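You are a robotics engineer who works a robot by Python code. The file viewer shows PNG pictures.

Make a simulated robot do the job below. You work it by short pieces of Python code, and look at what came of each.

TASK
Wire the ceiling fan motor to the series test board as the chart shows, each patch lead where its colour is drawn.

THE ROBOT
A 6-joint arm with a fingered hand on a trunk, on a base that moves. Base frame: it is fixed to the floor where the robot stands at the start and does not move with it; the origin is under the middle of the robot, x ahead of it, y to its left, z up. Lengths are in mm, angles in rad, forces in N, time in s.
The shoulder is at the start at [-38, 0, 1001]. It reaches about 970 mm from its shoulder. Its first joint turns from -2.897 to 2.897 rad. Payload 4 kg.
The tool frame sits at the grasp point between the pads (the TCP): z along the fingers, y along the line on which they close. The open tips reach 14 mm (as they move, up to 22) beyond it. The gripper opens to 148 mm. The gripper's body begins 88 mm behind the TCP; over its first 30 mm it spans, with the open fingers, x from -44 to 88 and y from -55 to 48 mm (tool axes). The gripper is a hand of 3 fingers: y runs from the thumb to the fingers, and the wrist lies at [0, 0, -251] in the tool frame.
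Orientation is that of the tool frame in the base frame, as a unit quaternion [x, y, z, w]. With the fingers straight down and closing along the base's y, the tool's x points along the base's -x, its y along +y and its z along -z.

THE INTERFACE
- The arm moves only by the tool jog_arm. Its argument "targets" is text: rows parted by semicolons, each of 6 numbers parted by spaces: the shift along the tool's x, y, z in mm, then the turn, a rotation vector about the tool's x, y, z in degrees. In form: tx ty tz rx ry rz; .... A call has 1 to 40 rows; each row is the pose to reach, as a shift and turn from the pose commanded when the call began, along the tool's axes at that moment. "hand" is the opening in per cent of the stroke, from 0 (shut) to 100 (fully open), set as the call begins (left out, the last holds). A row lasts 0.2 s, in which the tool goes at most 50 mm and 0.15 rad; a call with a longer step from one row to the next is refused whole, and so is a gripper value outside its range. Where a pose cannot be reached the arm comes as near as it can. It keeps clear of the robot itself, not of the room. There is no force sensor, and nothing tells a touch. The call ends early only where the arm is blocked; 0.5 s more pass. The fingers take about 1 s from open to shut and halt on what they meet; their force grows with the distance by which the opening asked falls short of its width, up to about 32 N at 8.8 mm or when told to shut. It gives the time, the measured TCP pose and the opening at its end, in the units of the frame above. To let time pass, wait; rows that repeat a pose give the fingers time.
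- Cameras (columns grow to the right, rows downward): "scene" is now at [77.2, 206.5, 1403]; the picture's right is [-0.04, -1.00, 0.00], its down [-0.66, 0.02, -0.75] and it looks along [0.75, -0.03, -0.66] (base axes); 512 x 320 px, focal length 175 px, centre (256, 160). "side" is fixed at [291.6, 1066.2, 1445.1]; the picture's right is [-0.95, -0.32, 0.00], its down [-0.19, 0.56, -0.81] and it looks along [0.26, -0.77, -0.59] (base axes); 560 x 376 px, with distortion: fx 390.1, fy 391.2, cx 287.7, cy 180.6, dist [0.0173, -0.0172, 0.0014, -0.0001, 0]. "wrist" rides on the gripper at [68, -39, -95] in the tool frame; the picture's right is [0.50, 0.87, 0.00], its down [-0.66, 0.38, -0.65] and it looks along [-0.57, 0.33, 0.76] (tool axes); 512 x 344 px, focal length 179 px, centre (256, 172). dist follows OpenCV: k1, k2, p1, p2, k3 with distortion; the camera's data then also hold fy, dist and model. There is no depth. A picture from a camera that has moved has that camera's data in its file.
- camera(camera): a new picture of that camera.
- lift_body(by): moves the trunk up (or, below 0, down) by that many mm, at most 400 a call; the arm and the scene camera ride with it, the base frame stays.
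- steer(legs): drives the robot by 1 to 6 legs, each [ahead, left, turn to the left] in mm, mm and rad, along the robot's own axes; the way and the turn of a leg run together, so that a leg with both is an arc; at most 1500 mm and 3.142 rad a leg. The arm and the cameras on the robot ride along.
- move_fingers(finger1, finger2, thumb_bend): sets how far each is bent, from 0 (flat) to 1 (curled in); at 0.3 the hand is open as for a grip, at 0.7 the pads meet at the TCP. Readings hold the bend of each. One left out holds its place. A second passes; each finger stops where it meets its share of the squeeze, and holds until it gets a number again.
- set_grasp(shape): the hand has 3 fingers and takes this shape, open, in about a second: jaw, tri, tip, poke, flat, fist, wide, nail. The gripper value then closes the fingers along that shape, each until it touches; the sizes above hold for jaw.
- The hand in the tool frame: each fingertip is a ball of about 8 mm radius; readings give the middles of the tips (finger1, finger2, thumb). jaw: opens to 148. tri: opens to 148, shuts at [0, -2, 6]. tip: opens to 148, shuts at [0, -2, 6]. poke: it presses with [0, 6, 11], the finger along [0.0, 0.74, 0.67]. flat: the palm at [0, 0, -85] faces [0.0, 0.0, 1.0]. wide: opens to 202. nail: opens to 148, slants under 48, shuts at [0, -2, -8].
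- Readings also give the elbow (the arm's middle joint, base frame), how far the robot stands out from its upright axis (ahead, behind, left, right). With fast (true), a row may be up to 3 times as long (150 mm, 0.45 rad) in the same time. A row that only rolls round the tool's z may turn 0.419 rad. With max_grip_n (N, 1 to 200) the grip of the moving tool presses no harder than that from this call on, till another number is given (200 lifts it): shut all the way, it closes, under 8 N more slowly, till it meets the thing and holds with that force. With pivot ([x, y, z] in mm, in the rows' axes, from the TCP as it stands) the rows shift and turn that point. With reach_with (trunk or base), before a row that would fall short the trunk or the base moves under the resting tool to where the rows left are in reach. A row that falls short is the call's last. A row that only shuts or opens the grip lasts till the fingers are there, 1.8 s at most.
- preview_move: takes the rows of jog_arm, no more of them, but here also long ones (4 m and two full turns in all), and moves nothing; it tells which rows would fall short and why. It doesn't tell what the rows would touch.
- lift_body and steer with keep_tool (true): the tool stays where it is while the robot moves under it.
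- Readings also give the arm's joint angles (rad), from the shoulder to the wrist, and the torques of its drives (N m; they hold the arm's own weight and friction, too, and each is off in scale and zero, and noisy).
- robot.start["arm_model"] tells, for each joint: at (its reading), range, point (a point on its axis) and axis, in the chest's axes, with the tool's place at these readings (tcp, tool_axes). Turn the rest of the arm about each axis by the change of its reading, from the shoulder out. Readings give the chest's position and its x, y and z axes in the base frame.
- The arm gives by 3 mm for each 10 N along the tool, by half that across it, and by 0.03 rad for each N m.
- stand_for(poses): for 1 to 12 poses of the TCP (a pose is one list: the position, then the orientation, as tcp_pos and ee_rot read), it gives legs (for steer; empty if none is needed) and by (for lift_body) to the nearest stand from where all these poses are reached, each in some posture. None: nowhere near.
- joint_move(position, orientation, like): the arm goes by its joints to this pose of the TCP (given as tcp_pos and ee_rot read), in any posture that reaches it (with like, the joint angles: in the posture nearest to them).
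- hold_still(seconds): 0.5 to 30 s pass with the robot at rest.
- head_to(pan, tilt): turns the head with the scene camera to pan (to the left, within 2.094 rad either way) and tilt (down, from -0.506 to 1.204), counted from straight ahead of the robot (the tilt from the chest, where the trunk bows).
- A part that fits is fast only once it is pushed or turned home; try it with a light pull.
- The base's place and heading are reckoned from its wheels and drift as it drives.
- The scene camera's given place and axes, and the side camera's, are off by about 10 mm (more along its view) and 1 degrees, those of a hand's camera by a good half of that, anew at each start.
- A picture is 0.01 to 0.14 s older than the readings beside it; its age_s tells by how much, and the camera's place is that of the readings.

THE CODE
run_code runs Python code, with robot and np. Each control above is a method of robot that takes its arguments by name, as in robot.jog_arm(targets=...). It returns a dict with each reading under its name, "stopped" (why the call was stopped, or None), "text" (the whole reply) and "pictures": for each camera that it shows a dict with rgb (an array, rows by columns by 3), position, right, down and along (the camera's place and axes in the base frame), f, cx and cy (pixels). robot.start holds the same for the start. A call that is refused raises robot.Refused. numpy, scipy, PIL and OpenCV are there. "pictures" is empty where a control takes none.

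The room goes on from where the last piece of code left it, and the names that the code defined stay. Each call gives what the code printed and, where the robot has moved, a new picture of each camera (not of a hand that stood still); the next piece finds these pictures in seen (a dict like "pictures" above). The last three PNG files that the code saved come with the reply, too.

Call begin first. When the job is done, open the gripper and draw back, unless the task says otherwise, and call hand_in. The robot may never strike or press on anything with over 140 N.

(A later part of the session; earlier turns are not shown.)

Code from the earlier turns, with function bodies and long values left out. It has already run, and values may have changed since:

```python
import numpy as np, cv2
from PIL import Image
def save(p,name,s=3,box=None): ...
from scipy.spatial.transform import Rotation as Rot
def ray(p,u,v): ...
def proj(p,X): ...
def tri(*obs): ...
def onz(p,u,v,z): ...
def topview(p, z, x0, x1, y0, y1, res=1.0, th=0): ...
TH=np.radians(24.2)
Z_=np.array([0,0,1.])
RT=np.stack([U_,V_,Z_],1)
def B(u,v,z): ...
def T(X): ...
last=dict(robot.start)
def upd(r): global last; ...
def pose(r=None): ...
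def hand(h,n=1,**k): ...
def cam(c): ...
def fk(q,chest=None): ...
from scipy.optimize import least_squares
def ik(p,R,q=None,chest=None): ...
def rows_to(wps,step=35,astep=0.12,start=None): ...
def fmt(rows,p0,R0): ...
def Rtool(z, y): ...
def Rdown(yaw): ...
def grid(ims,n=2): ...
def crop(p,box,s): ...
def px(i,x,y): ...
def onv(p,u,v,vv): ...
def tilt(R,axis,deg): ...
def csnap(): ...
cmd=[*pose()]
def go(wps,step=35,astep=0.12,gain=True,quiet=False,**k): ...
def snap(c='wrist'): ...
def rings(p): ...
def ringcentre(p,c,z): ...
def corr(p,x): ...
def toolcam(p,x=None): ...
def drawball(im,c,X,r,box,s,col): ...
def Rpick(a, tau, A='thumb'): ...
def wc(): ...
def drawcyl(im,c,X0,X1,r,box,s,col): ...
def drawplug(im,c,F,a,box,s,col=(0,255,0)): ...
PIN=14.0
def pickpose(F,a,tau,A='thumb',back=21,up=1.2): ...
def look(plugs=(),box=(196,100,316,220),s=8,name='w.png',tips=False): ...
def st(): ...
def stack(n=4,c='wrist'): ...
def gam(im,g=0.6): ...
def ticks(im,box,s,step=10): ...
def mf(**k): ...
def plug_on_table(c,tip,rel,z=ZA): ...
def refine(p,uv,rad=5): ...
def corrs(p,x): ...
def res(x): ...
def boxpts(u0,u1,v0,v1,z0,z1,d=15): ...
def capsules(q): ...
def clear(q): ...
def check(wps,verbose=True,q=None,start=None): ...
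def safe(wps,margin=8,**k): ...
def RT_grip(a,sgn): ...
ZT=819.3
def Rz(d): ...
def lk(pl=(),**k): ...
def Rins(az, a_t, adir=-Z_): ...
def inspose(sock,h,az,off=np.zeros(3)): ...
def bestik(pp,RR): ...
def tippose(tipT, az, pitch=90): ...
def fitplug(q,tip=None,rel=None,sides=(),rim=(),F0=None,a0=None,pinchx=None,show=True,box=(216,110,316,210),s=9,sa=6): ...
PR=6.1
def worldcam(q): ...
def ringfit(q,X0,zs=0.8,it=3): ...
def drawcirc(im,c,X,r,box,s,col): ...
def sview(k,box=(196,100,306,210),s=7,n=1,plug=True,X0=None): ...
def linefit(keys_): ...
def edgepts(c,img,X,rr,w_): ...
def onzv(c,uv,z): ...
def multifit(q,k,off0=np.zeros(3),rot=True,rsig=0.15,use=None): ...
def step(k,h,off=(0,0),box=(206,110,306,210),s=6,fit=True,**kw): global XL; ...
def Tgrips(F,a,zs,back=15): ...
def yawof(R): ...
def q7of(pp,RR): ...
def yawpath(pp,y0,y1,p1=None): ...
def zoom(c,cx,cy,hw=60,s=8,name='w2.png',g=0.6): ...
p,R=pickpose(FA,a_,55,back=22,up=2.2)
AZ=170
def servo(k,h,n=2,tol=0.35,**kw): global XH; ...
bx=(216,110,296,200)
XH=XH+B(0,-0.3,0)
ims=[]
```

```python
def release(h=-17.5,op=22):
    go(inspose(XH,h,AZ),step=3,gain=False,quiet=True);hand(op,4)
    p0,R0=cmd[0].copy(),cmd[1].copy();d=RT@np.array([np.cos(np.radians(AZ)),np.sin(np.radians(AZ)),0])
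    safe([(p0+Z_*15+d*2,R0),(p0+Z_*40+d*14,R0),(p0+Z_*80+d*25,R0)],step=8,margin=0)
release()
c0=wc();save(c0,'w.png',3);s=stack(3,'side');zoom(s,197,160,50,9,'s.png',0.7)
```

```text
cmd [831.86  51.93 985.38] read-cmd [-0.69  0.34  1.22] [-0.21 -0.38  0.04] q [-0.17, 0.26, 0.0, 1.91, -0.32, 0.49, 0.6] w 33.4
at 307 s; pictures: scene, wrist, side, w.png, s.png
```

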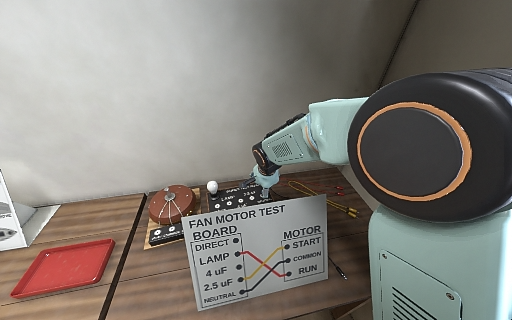

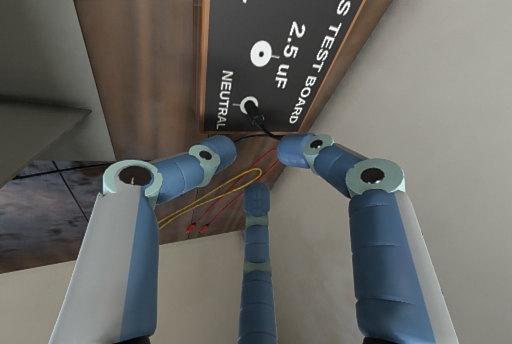

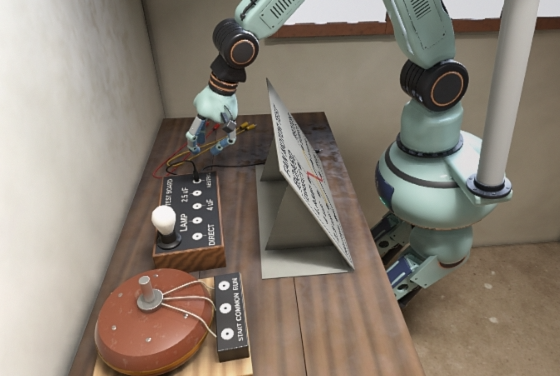

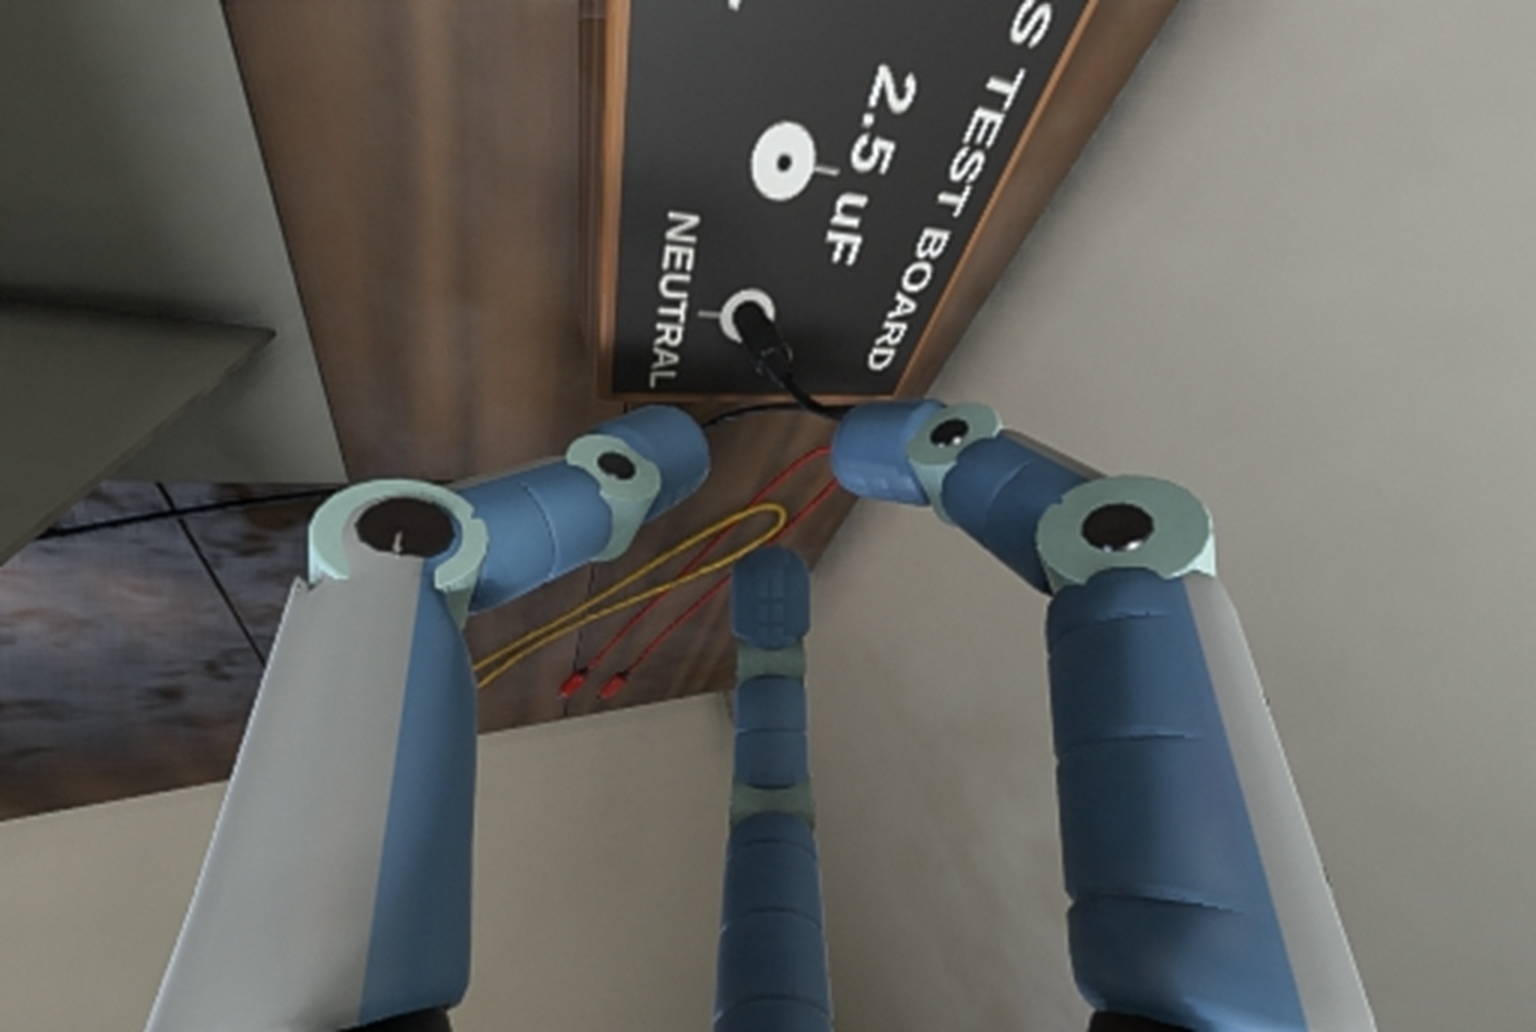

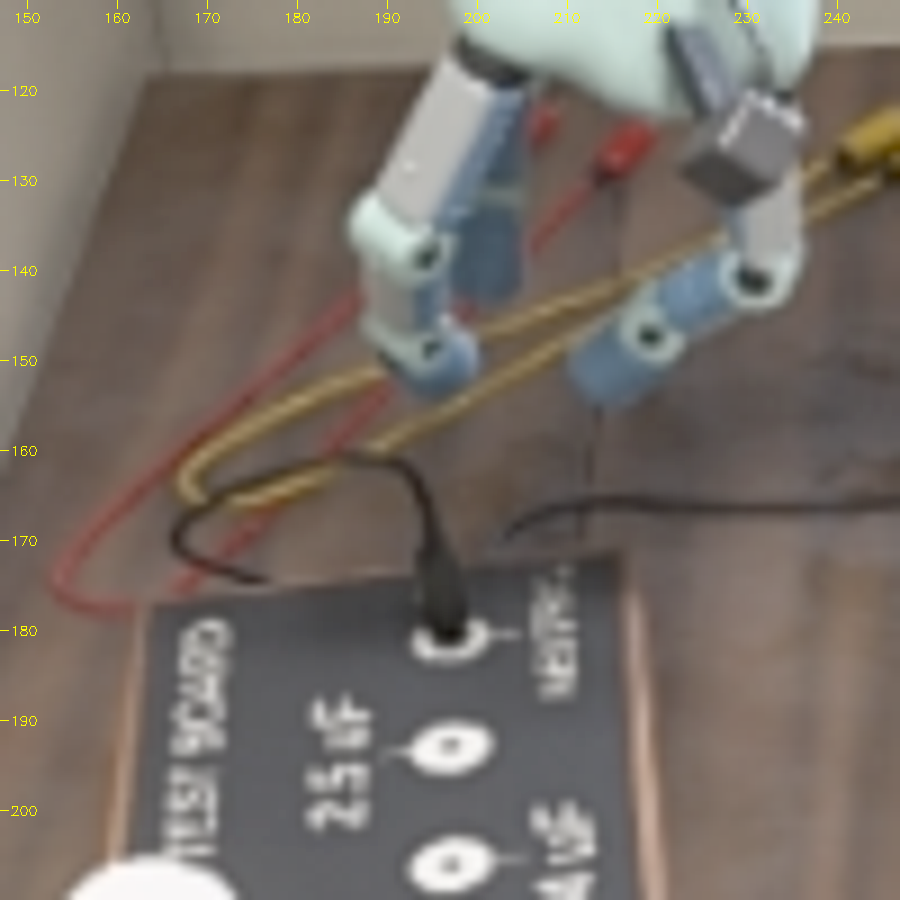

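```python
def Rlook(az):
    # camera looking straight down; hand leans accordingly
    c=toolcam(dict(f=178.8));al=c['along'];e2=np.array([0,0,-1.]);e2-=al*(e2@al);e2/=np.linalg.norm(e2)
    w2=RT@np.array([np.cos(np.radians(az)),np.sin(np.radians(az)),0])
    return np.stack([-Z_,w2,np.cross(-Z_,w2)],1)@np.stack([al,e2,np.cross(al,e2)],1).T
def overview(c,z=ZT,u0=440,u1=1040,v0=-450,v1=150,res=0.6,name='top.png',g=0.7):
    im=gam(topview(c,z,u0,u1,v0,v1,res,TH),g)
    for u in range(int(u0//100+1)*100,u1,100): cv2.putText(im,str(u),(2,int((u1-u)/res)+4),0,0.5,(255,255,0),1)
    for v in range(int(v0//100+1)*100,v1,100): cv2.putText(im,str(v),(int((v1-v)/res)-15,14),0,0.5,(255,255,0),1)
    if name: Image.fromarray(im).save(name)
    return im
wps=[(cmd[0]+Z_*50,cmd[1].copy()),(B(820,-120,1020),Rdown(-120)),(B(790,-230,990),Rdown(-110))]
check(wps);safe(wps,hand=100);c0=wc();save(c0,'w.png',3);overview(c0)
```

```text
ik err 0.0 lim 0.69 [0.43, 0.45, 0.0, 1.52, 0.08, 1.03, -0.13] {'chart': (59, 'palm')}
cmd [ 790. -230.  990.] read-cmd [ 1.73 -2.59  2.5 ] [ 0.06  0.15 -0.15] q [0.44, 0.46, 0.0, 1.5, 0.07, 1.04, -0.13] w 147.2
at 310 s; pictures: scene, wrist, side, w.png, top.png
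```

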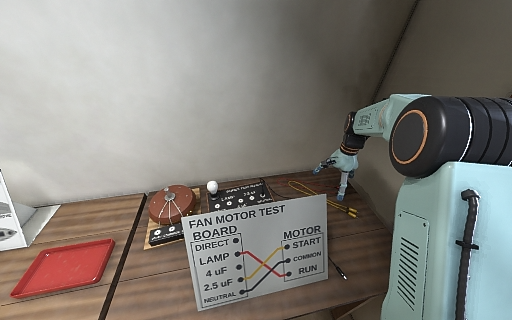

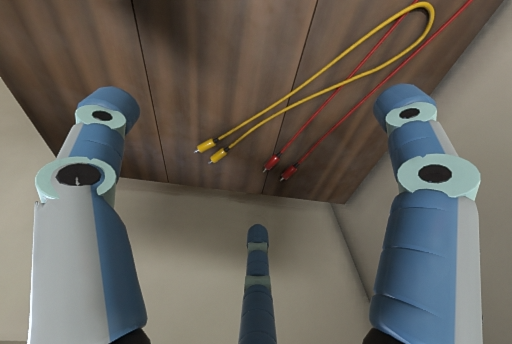

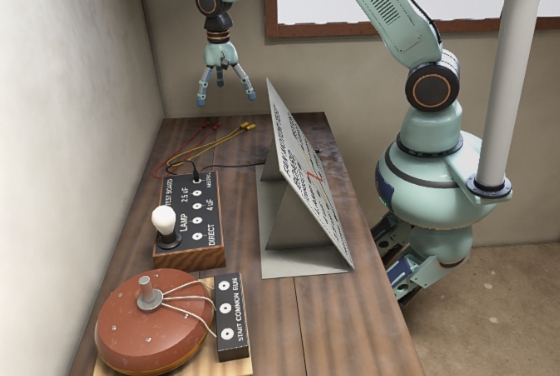

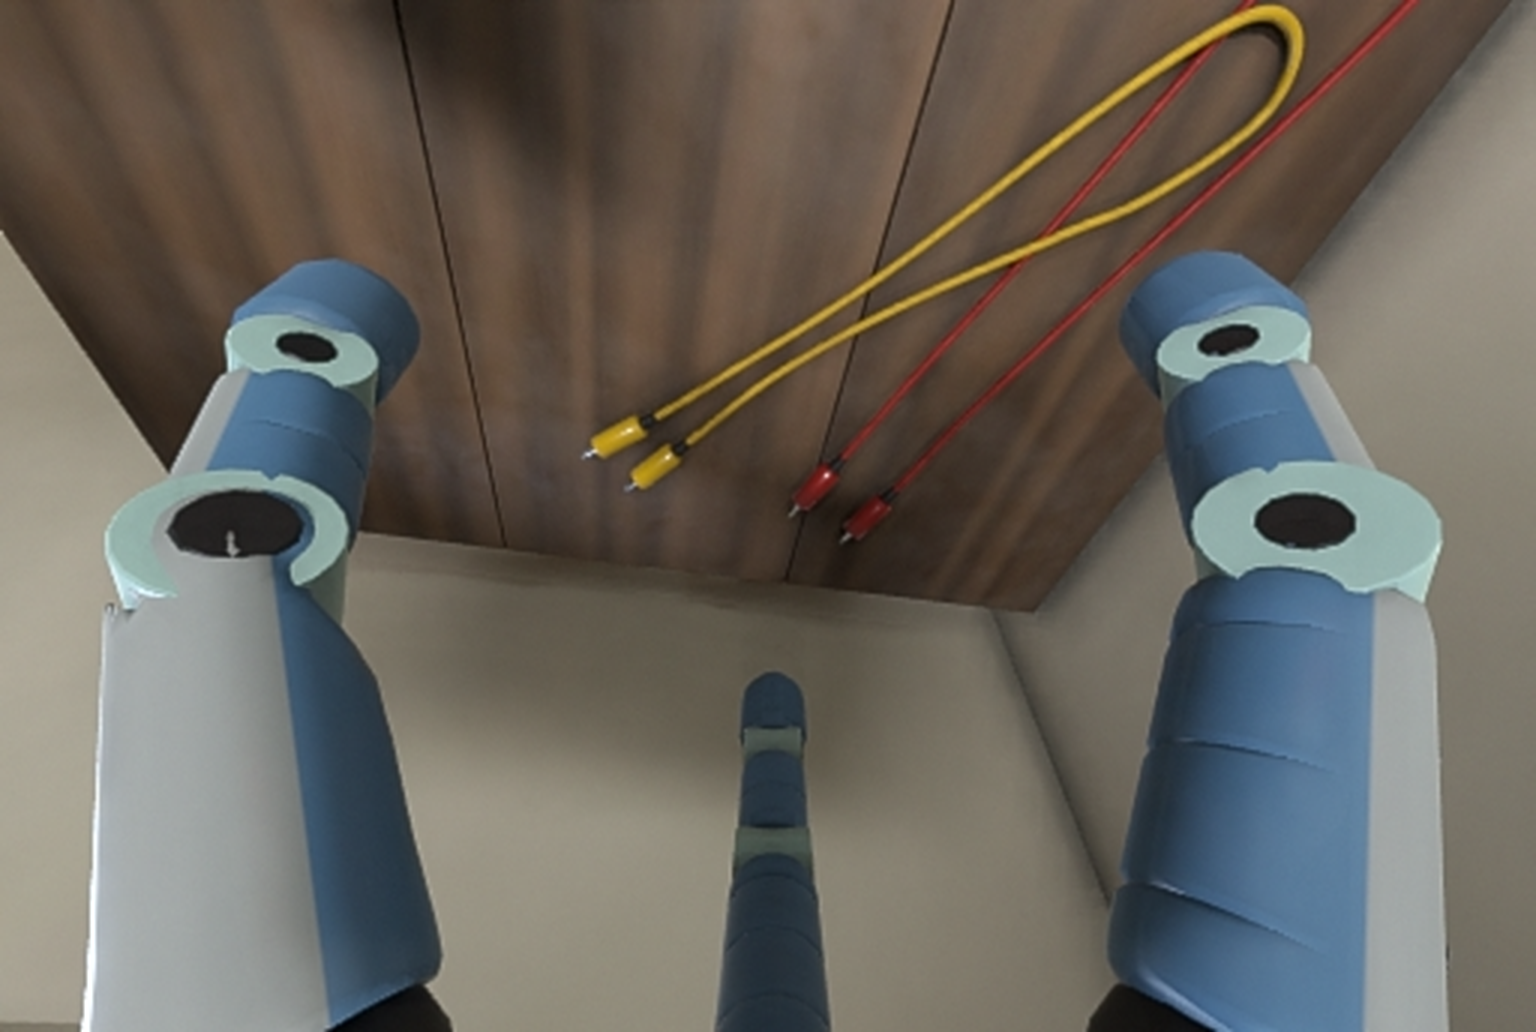

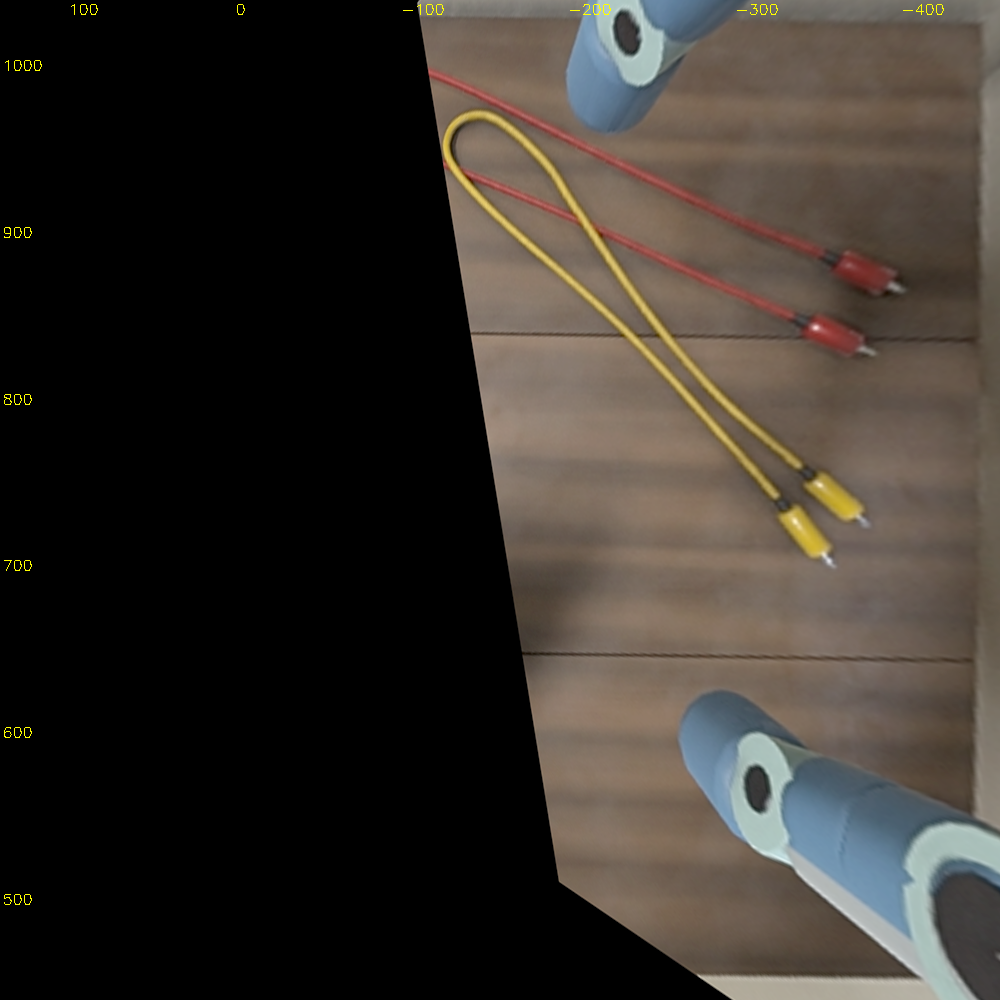

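```python
FA,a_=plug_on_table(c0,(582/3,458/3),(655/3,417/3),z=825.5)
for sg,n,pg,Rg in Tgrips(FA,a_,ZT): print(sg,n,'yaw %.0f'%yawof(Rg),'two-finger side',T(RT_grip(a_,sg)[:,1]),q7of(pg,Rg))
```

```text
len 52.9 F [ 712.83 -337.95  825.5 ] a [-0.77 -0.64  0.  ]
1 thumb yaw 40 two-finger side [-0.64  0.77  0.  ] []
1 finger2 yaw -80 two-finger side [-0.64  0.77  0.  ] [(np.float64(-0.92), (27, 'rightwall'))]
1 finger1 yaw 160 two-finger side [-0.64  0.77  0.  ] [(np.float64(1.18), (27, 'rightwall'))]
-1 thumb yaw -140 two-finger side [ 0.64 -0.77  0.  ] [(np.float64(0.13), (20, 'rightwall'))]
-1 finger2 yaw 100 two-finger side [ 0.64 -0.77  0.  ] [(np.float64(2.22), (5, 'rightwall'))]
-1 finger1 yaw -20 two-finger side [ 0.64 -0.77  0.  ] [(np.float64(-1.96), (20, 'rightwall'))]
at 310 s; pictures: none, as the robot has not moved
```

```python
sg,n,pg,Rg=Tgrips(FA,a_,ZT)[3]
safe((B(740,-290,900),Rg));upd(robot.set_grasp(shape='nail'));c1=wc();hand(19,3)
safe([(pg+Z_*45,Rg),(pg+Z_*16,Rg)],step=12);bx=(186,110,326,230);c,i=look([(FA,a_)],box=bx,s=7,name=None)
Image.fromarray(ticks(gam(i),bx,7)).save('w2.png');st()
```

```text
cmd [ 740. -290.  900.] read-cmd [-3.2   0.31  1.2 ] [-0.1  -0.13 -0.01] q [0.57, 0.54, 0.0, 1.67, 0.12, 0.8, 0.22] w 147.2
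cmd [ 727.23 -331.8   835.3 ] read-cmd [-0.62  0.64 -1.1 ] [-0.11 -0.02 -0.01] q [0.63, 0.7, 0.0, 1.62, 0.14, 0.7, 0.13] w 28.2
28.2 [0.67, 0.67, 0.56] [[18.4, 10.3, -8.6], [-19.0, 11.0, -7.9], [0.1, -22.1, -8.1]] [2.6, -19.05, 0.27, -7.95, 0.02, 0.0, 0.04]
at 317 s; pictures: scene, wrist, side, w2.png
```

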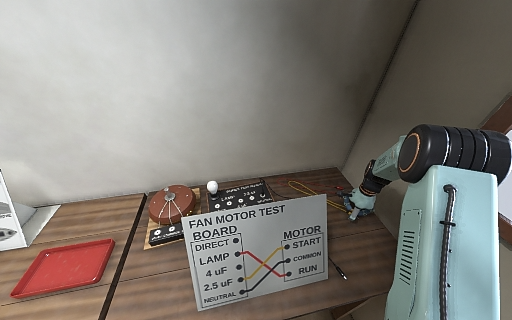

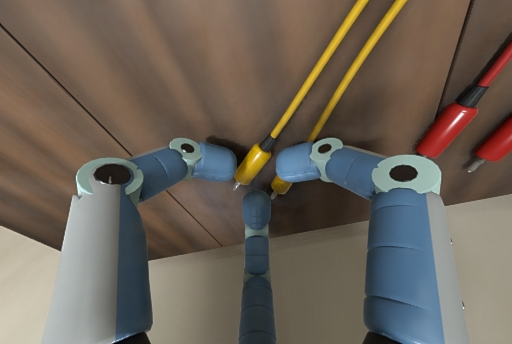

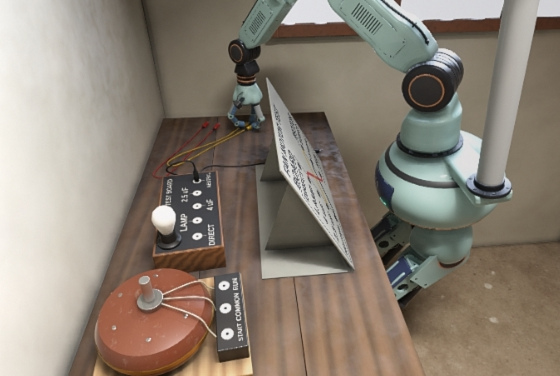

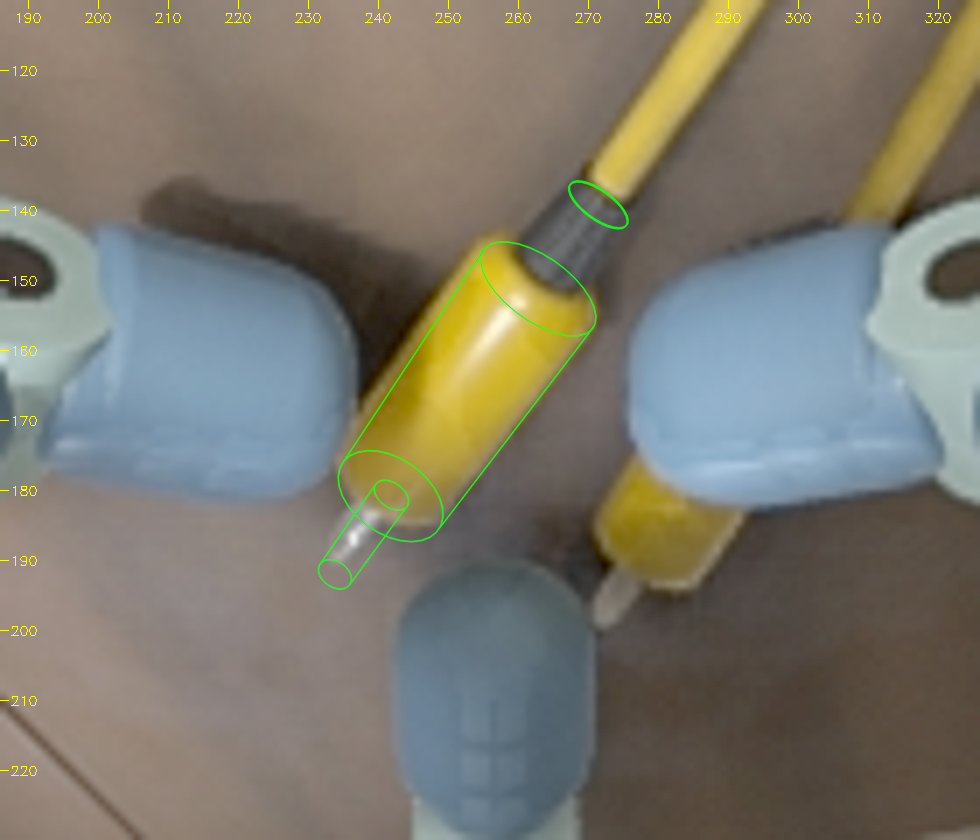

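```python
ims=[];pg=pg-a_*1.5-Rg[:,1]*1.0
go((pg-Z_*1.5,Rg),step=4,gain=False,quiet=True);st();lk(box=bx)
hand(0,4,max_grip_n=5);st();lk(box=bx)
go((pg+Z_*30,Rg),step=8,gain=False,quiet=True);st();lk(box=bx)
assert last['grip_width']>12
def azof(a): t=T(a);return np.degrees(np.arctan2(t[1],t[0]))%360
def Tplace(Rg,a,az,pitch):
    Rr=Rz(az-azof(a))@Rg;d=RT@np.array([np.cos(np.radians(az)),np.sin(np.radians(az)),0])
    return Rot.from_rotvec(np.cross(Z_,d)*np.radians(pitch)).as_matrix()@Rr
R2=Tplace(Rg,a_,200,25)
wps=[(B(690,-290,930),Tplace(Rg,a_,210,20)),(B(640,-280,930),R2),(B(660,-275,860),R2)]
check(wps);safe(wps,step=15);st();lk(box=bx)
Image.fromarray(grid(ims,2)).save('w.png')
```

```text
28.6 [0.68, 0.68, 0.56] [[18.4, 10.3, -8.6], [-19.3, 10.5, -8.4], [0.1, -22.1, -8.1]] [1.51, -16.11, 0.22, -5.63, 0.11, -0.01, 0.06]
17.3 [0.72, 0.72, 0.58] [[13.6, 8.2, -7.9], [-11.4, 7.1, -8.9], [0.2, -16.3, -9.3]] [2.7, -17.17, 0.07, -6.44, -0.03, -0.11, 0.04]
16.4 [0.72, 0.73, 0.58] [[12.9, 8.8, -8.9], [-11.0, 6.9, -9.0], [0.1, -17.0, -7.5]] [2.5, -18.66, 0.17, -8.26, -0.12, 0.14, 0.07]
ik err 0.0 lim 0.42 [0.83, 0.49, 0.0, 2.13, 1.18, 0.56, -0.67] {'rightwall': (18, 'wrist')}
cmd [ 660. -275.  860.] read-cmd [ 0.1  -0.94 -1.9 ] [-0.11  0.16  0.31] q [0.83, 0.49, 0.0, 2.13, 1.18, 0.56, -0.67] w 16.4
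16.4 [0.72, 0.73, 0.58] [[12.9, 8.8, -8.9], [-11.2, 7.6, -9.8], [0.1, -17.0, -7.5]] [2.54, -15.86, 0.32, -5.61, 0.35, 0.3, 0.06]
at 324 s; pictures: scene, wrist, side, w.png
```

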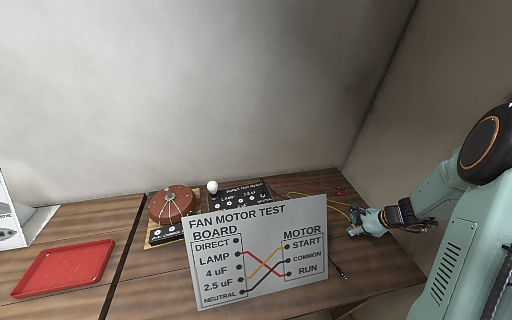

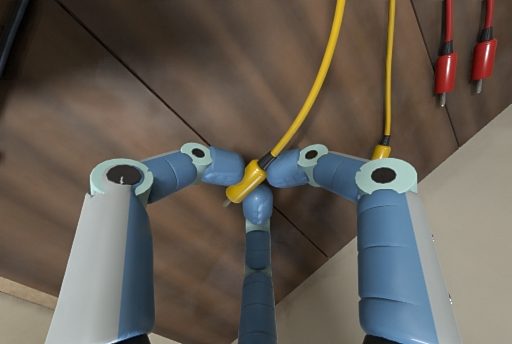

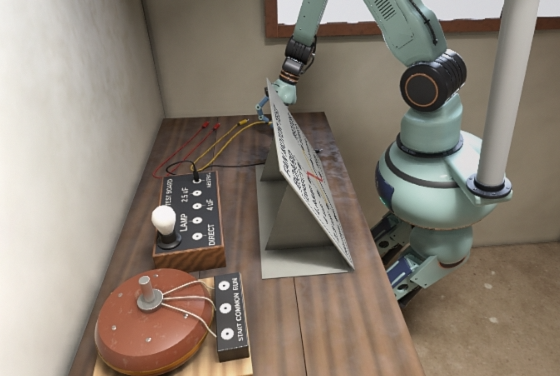

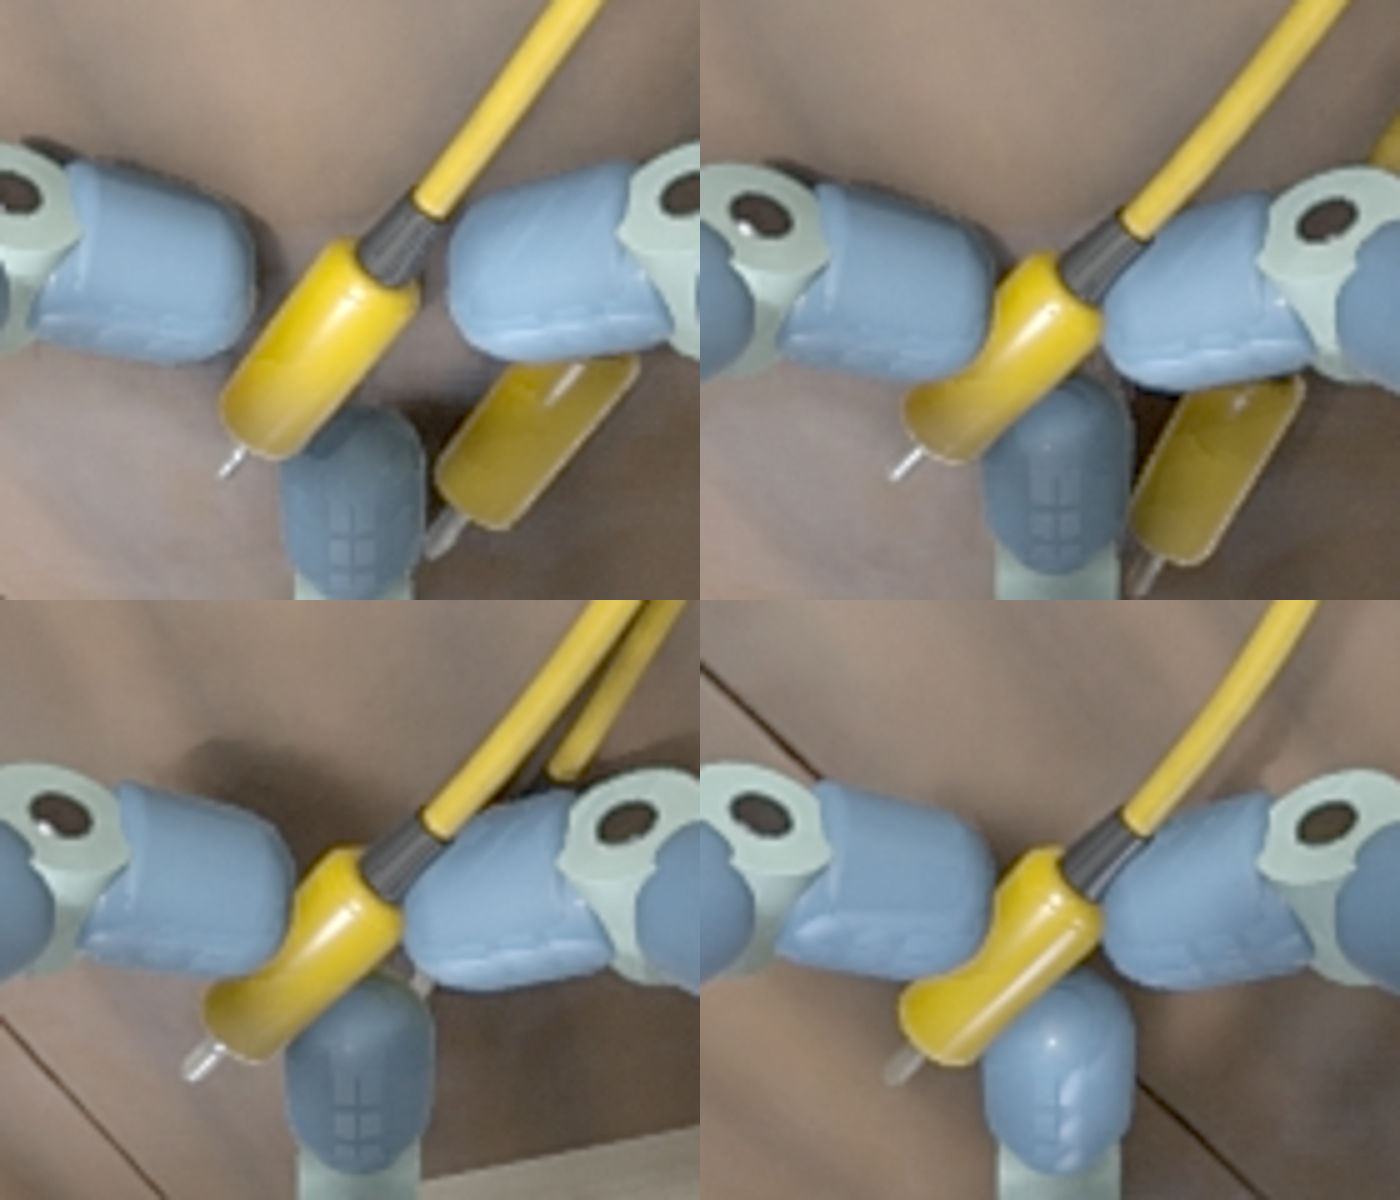

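```python
safe((B(672,-271,ZT+15),R2),step=5,gain=False);st()
hand(30,5);safe([(cmd[0]+Z_*45,R2)],step=8)
ca=wc()
safe([(B(675,-270,885),Rpick([np.cos(np.radians(200)),np.sin(np.radians(200))],15))],step=15)
upd(robot.set_grasp(shape='jaw'));cb=wc();hand(18,3)
ctr=B(670,-272,828)
Image.fromarray(grid([zoom(c,*proj(c,ctr),hw=55,name=None) for c in (ca,cb)])).save('w2.png')
```

```text
cmd [ 672.  -271.   834.3] read-cmd [ 0.01 -0.86  0.4 ] [-0.11  0.16  0.31] q [0.8, 0.55, 0.0, 2.11, 1.26, 0.53, -0.74] w 16.0
16.0 [0.72, 0.72, 0.58] [[11.8, 8.3, -9.0], [-10.8, 7.0, -9.2], [0.1, -17.0, -7.5]] [2.32, -15.33, 0.26, -5.93, 0.35, 0.37, 0.04]
cmd [ 672.  -271.   879.3] read-cmd [-0.76 -0.63  1.2 ] [-0.11  0.16  0.31] q [0.81, 0.44, 0.0, 2.11, 1.1, 0.57, -0.56] w 43.2
cmd [ 675. -270.  885.] read-cmd [ 1.16 -0.44 -0.7 ] [ 0.04 -0.32  0.13] q [0.5, 0.53, 0.0, 1.77, -0.16, 0.88, -0.74] w 43.2
at 337 s; pictures: scene, wrist, side, w2.png
```

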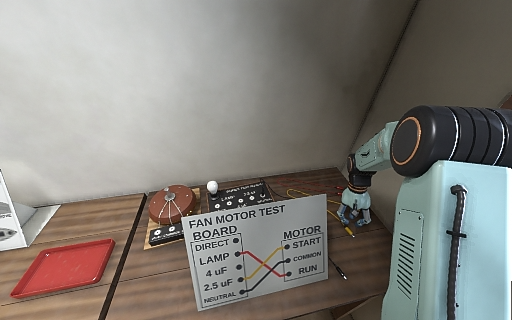

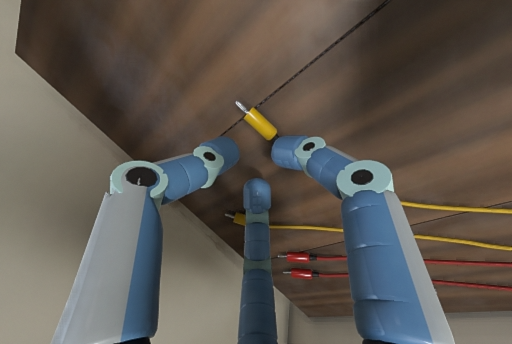

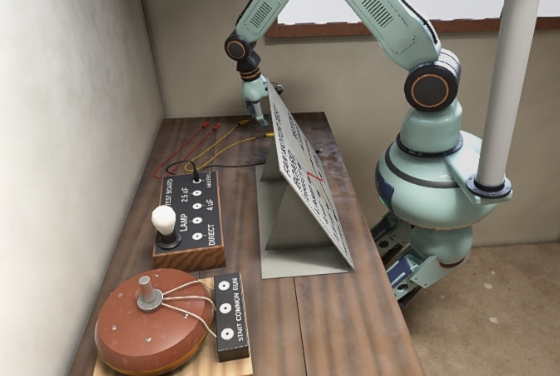

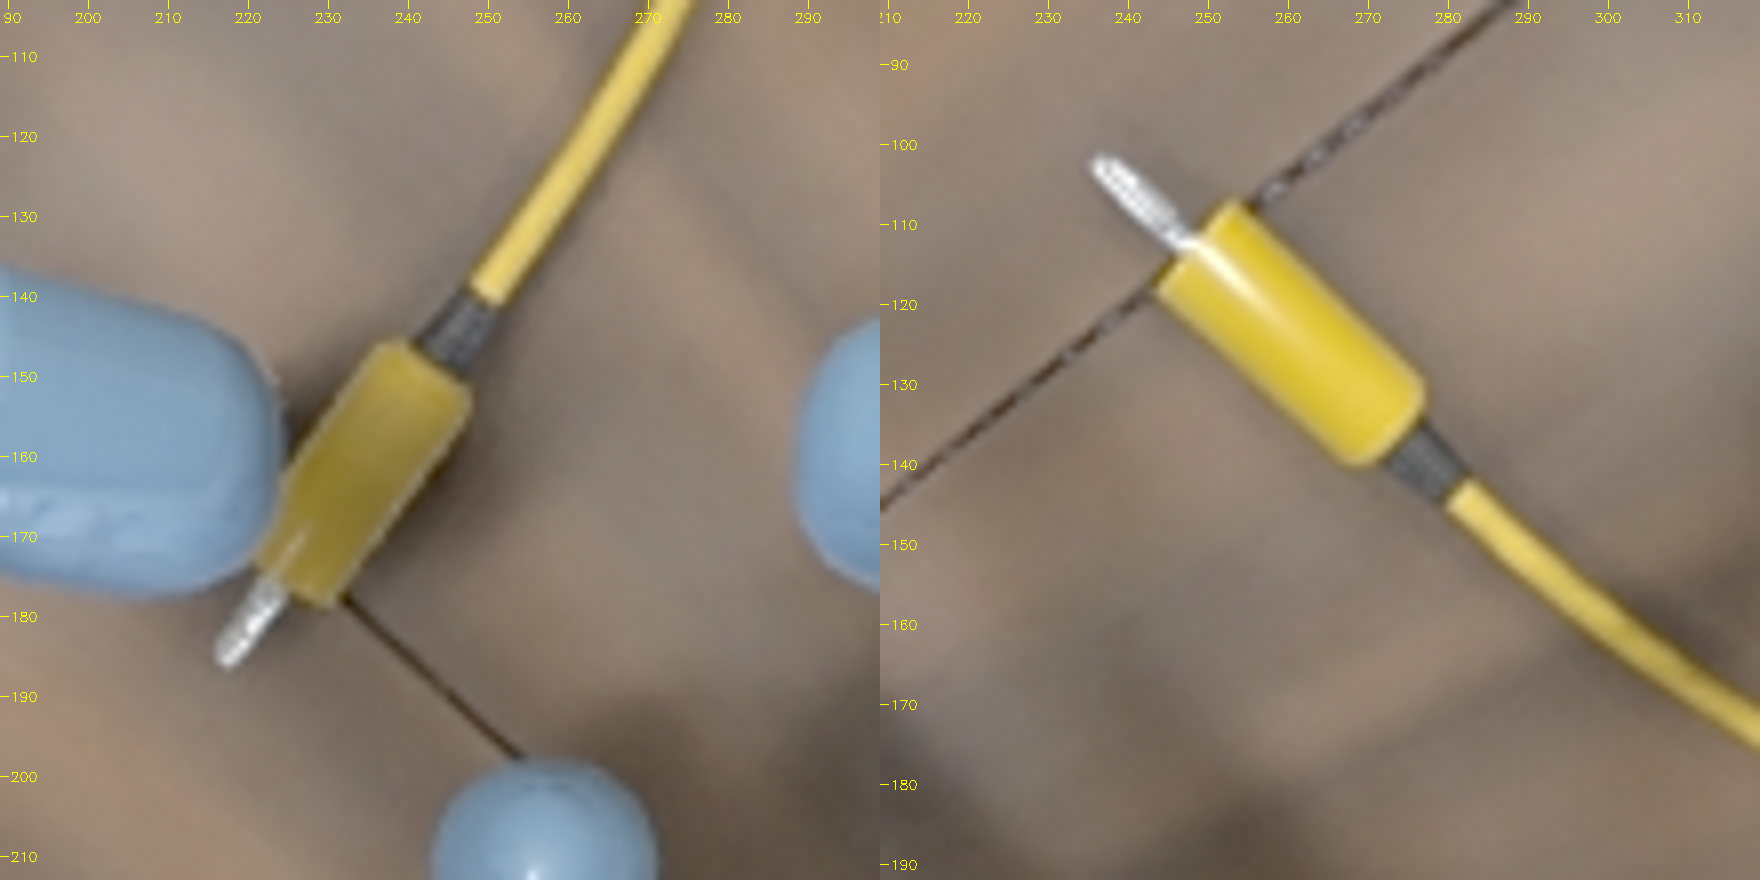

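```python
def plug3d(obs,ztab=ZT):
    c,tp,rl=obs[0];A=onz(c,*tp,ztab+6);Bq=onz(c,*rl,ztab+6);a=A-Bq
    def un(x):
        a=np.array([np.cos(x[2])*np.cos(x[3]),np.sin(x[2])*np.cos(x[3]),-np.sin(x[3])])
        zf=max(PR*np.cos(x[3]),PR*np.cos(x[3])-28*np.sin(x[3]),13*np.sin(x[3])+1.5)
        return np.array([x[0],x[1],ztab+zf+x[4]]),a
    def res(x):
        F,a=un(x);r=[x[4]/1.0]
        for i,(c,tp,rl) in enumerate(obs):
            d=x[5+3*i:8+3*i];r+=list((proj(c,F+d+a*PIN)-tp)/0.5)+list((proj(c,F+d-a*40)-rl)/0.4)+list(d/0.8)
        return r
    so=least_squares(res,np.r_[A[:2],np.arctan2(a[1],a[0]),0.1,0,np.zeros(3*len(obs))]);F,a=un(so.x);sd=np.sqrt(np.diag(np.linalg.inv(so.jac.T@so.jac)))
    print('F',T(F),'az %.1f pitch %.1f +-%.1f'%(azof(a),np.degrees(so.x[3]),np.degrees(sd[3])),'cost %.1f'%so.cost);return F,a
FA,a_=plug3d([(ca,(216.6,186.0),(249.3,139.6)),(cb,(235.8,101.6),(281.2,143.8))])
```

```text
F [ 645.62 -270.64  825.57] az 190.9 pitch 1.6 +-3.0 cost 0.6
at 337 s; pictures: none, as the robot has not moved
```

```python
def flat(a): b=a.copy();b[2]=0;return b/np.linalg.norm(b)
def penpick(F,a,tau=55,back=23,sink=3.0,hv=3,force=12,show=True):
    global p,R,ims
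    ah=flat(a);pin_=F-a*back;F2=pin_+ah*back;F2[2]=825.5
    p,R=pickpose(F2,ah,tau,back=back,up=2.2);ims=[]
    safe((p+Z_*25,R),step=15,hand=16,quiet=True);safe((p+Z_*6,R),step=5,gain=False,quiet=True)
    go((p+Z_*0.5,R),step=3,gain=False,quiet=True);st();lk([(F,a)])
def penclose(sink=3.0,hv=3,force=12):
    go([(p+Z_*0.5,R),(p-Z_*sink*.4,R),(p-Z_*sink*.8,R),(p-Z_*sink,R),(p-Z_*sink,R)],gain=False,quiet=True,hand=hv,max_grip_n=force);st();lk()
    for dz in (6,25):
        go((p+Z_*dz,R),step=4,gain=False,quiet=True);st();lk()
    Image.fromarray(grid(ims,2)).save('w.png')
    q=stack(3);zoom(q,262,162,45,11);return q
penpick(FA,a_,57);q=penclose()
```

```text
23.3 [0.64, 0.65, 0.63] [[16.4, 8.8, 5.3], [-15.5, 8.6, 4.3], [-0.1, -19.8, 5.6]] [2.6, -21.11, 0.12, -6.52, -0.38, 0.4, 0.02]
11.7 [0.69, 0.69, 0.68] [[10.4, 3.1, 3.9], [-12.0, 1.3, 4.0], [-0.3, -6.4, 1.9]] [1.84, -22.48, 0.29, -6.93, -0.56, 0.84, 0.05]
11.7 [0.69, 0.69, 0.68] [[10.4, 3.1, 3.9], [-12.0, 1.3, 4.0], [-0.3, -6.4, 1.9]] [2.13, -21.57, 0.22, -7.76, -0.56, 0.92, 0.06]
11.7 [0.69, 0.69, 0.68] [[10.4, 3.1, 3.9], [-11.3, 2.9, 3.2], [-0.3, -6.4, 1.9]] [2.38, -21.91, 0.42, -7.14, -0.59, 0.94, 0.02]
at 345 s; pictures: scene, wrist, side, w.png, w2.png
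```

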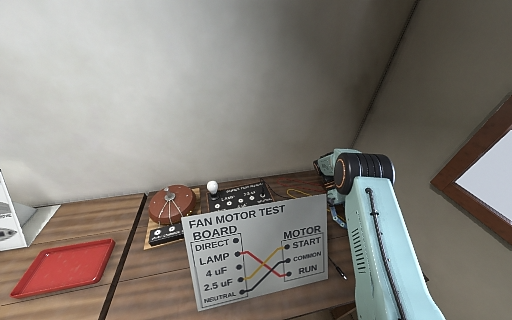

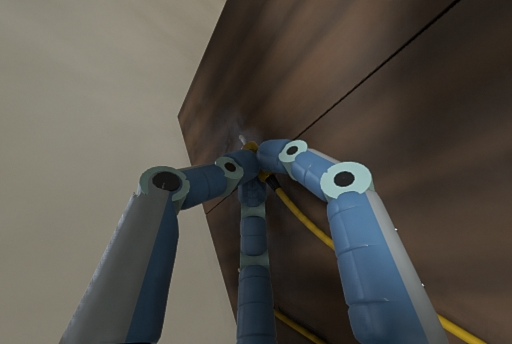

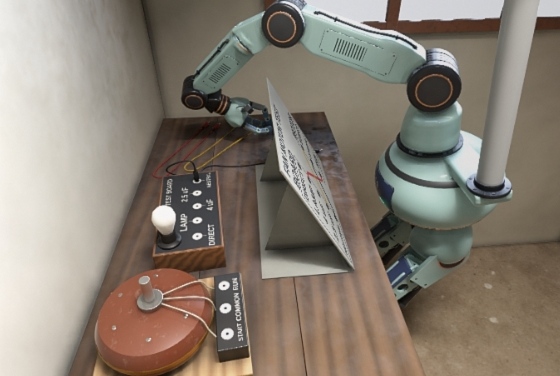

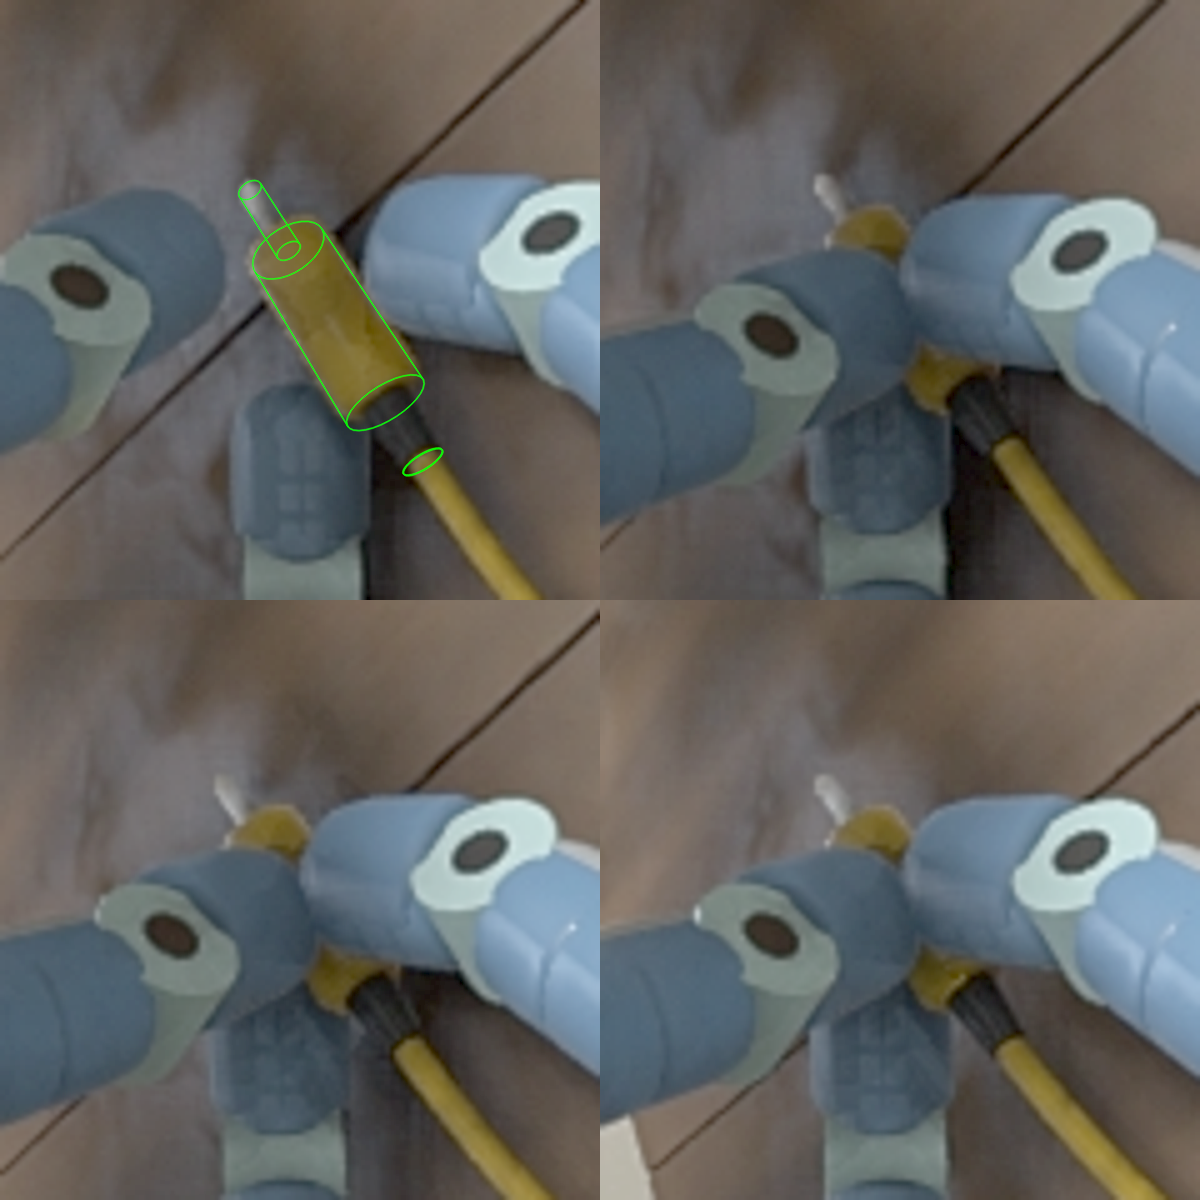

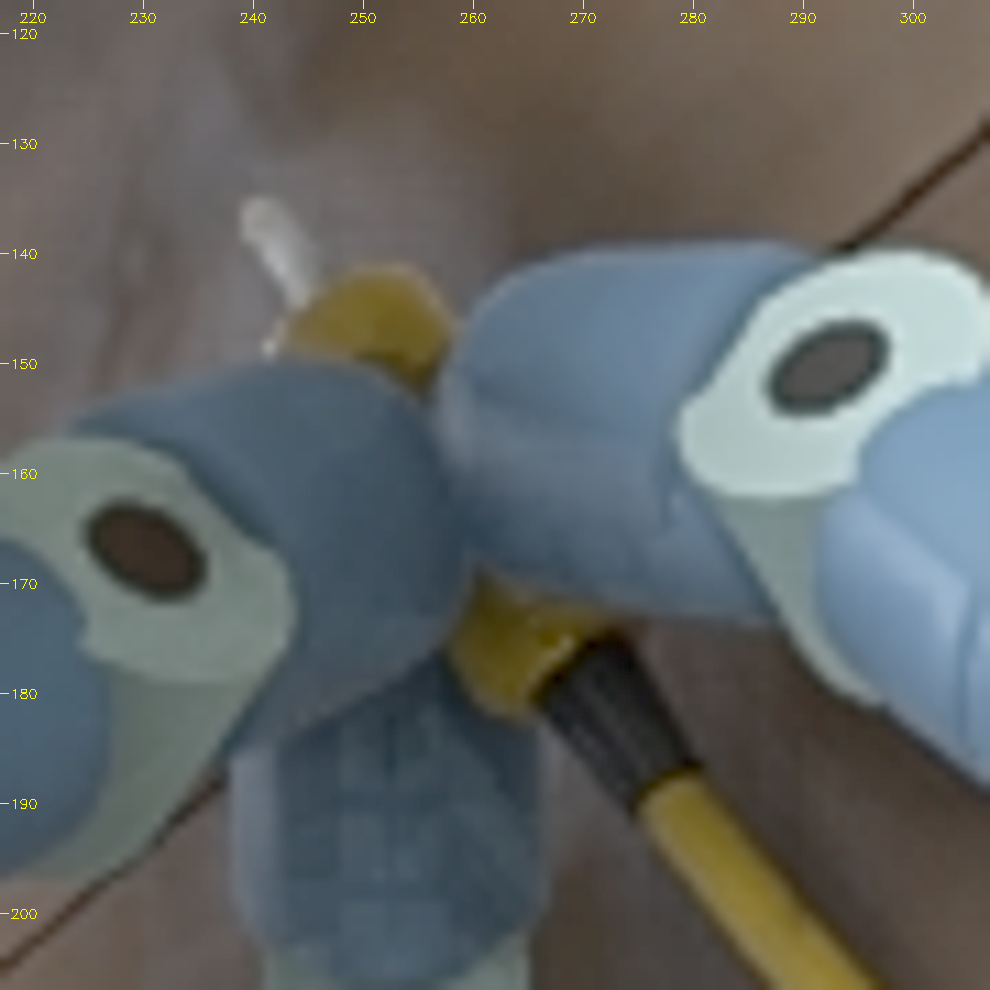

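```python
def phi0(d): return np.array([0,-np.sin(np.radians(d)),np.cos(np.radians(d))])
F_t,a_t=fitplug(q,(240.4,136.0),(278.0,188.6),[(257.6,146.3),(258.3,177.5)],[(243.5,146),(248,142),(253,141.2)],F0=np.array([0,-5,26.]),a0=phi0(33),box=(217,117,307,207),s=11,sa=8)
```

```text
F [-0.82 -5.63 27.88] a [-0.026, -0.558, 0.83] phi 33.9 yaw -1.5 tip [ -1.18 -13.44  39.5 ] sd deg [0.95 0.64] pinch back 25.0 off 6.4 
res [-0.44 -0.39 -0.83  0.23 -0.07  1.26 -0.33  0.86  0.64  0.54 -0.09  0.2
 -0.1  -0.08  0.23]
at 345 s; pictures: w2.png
```

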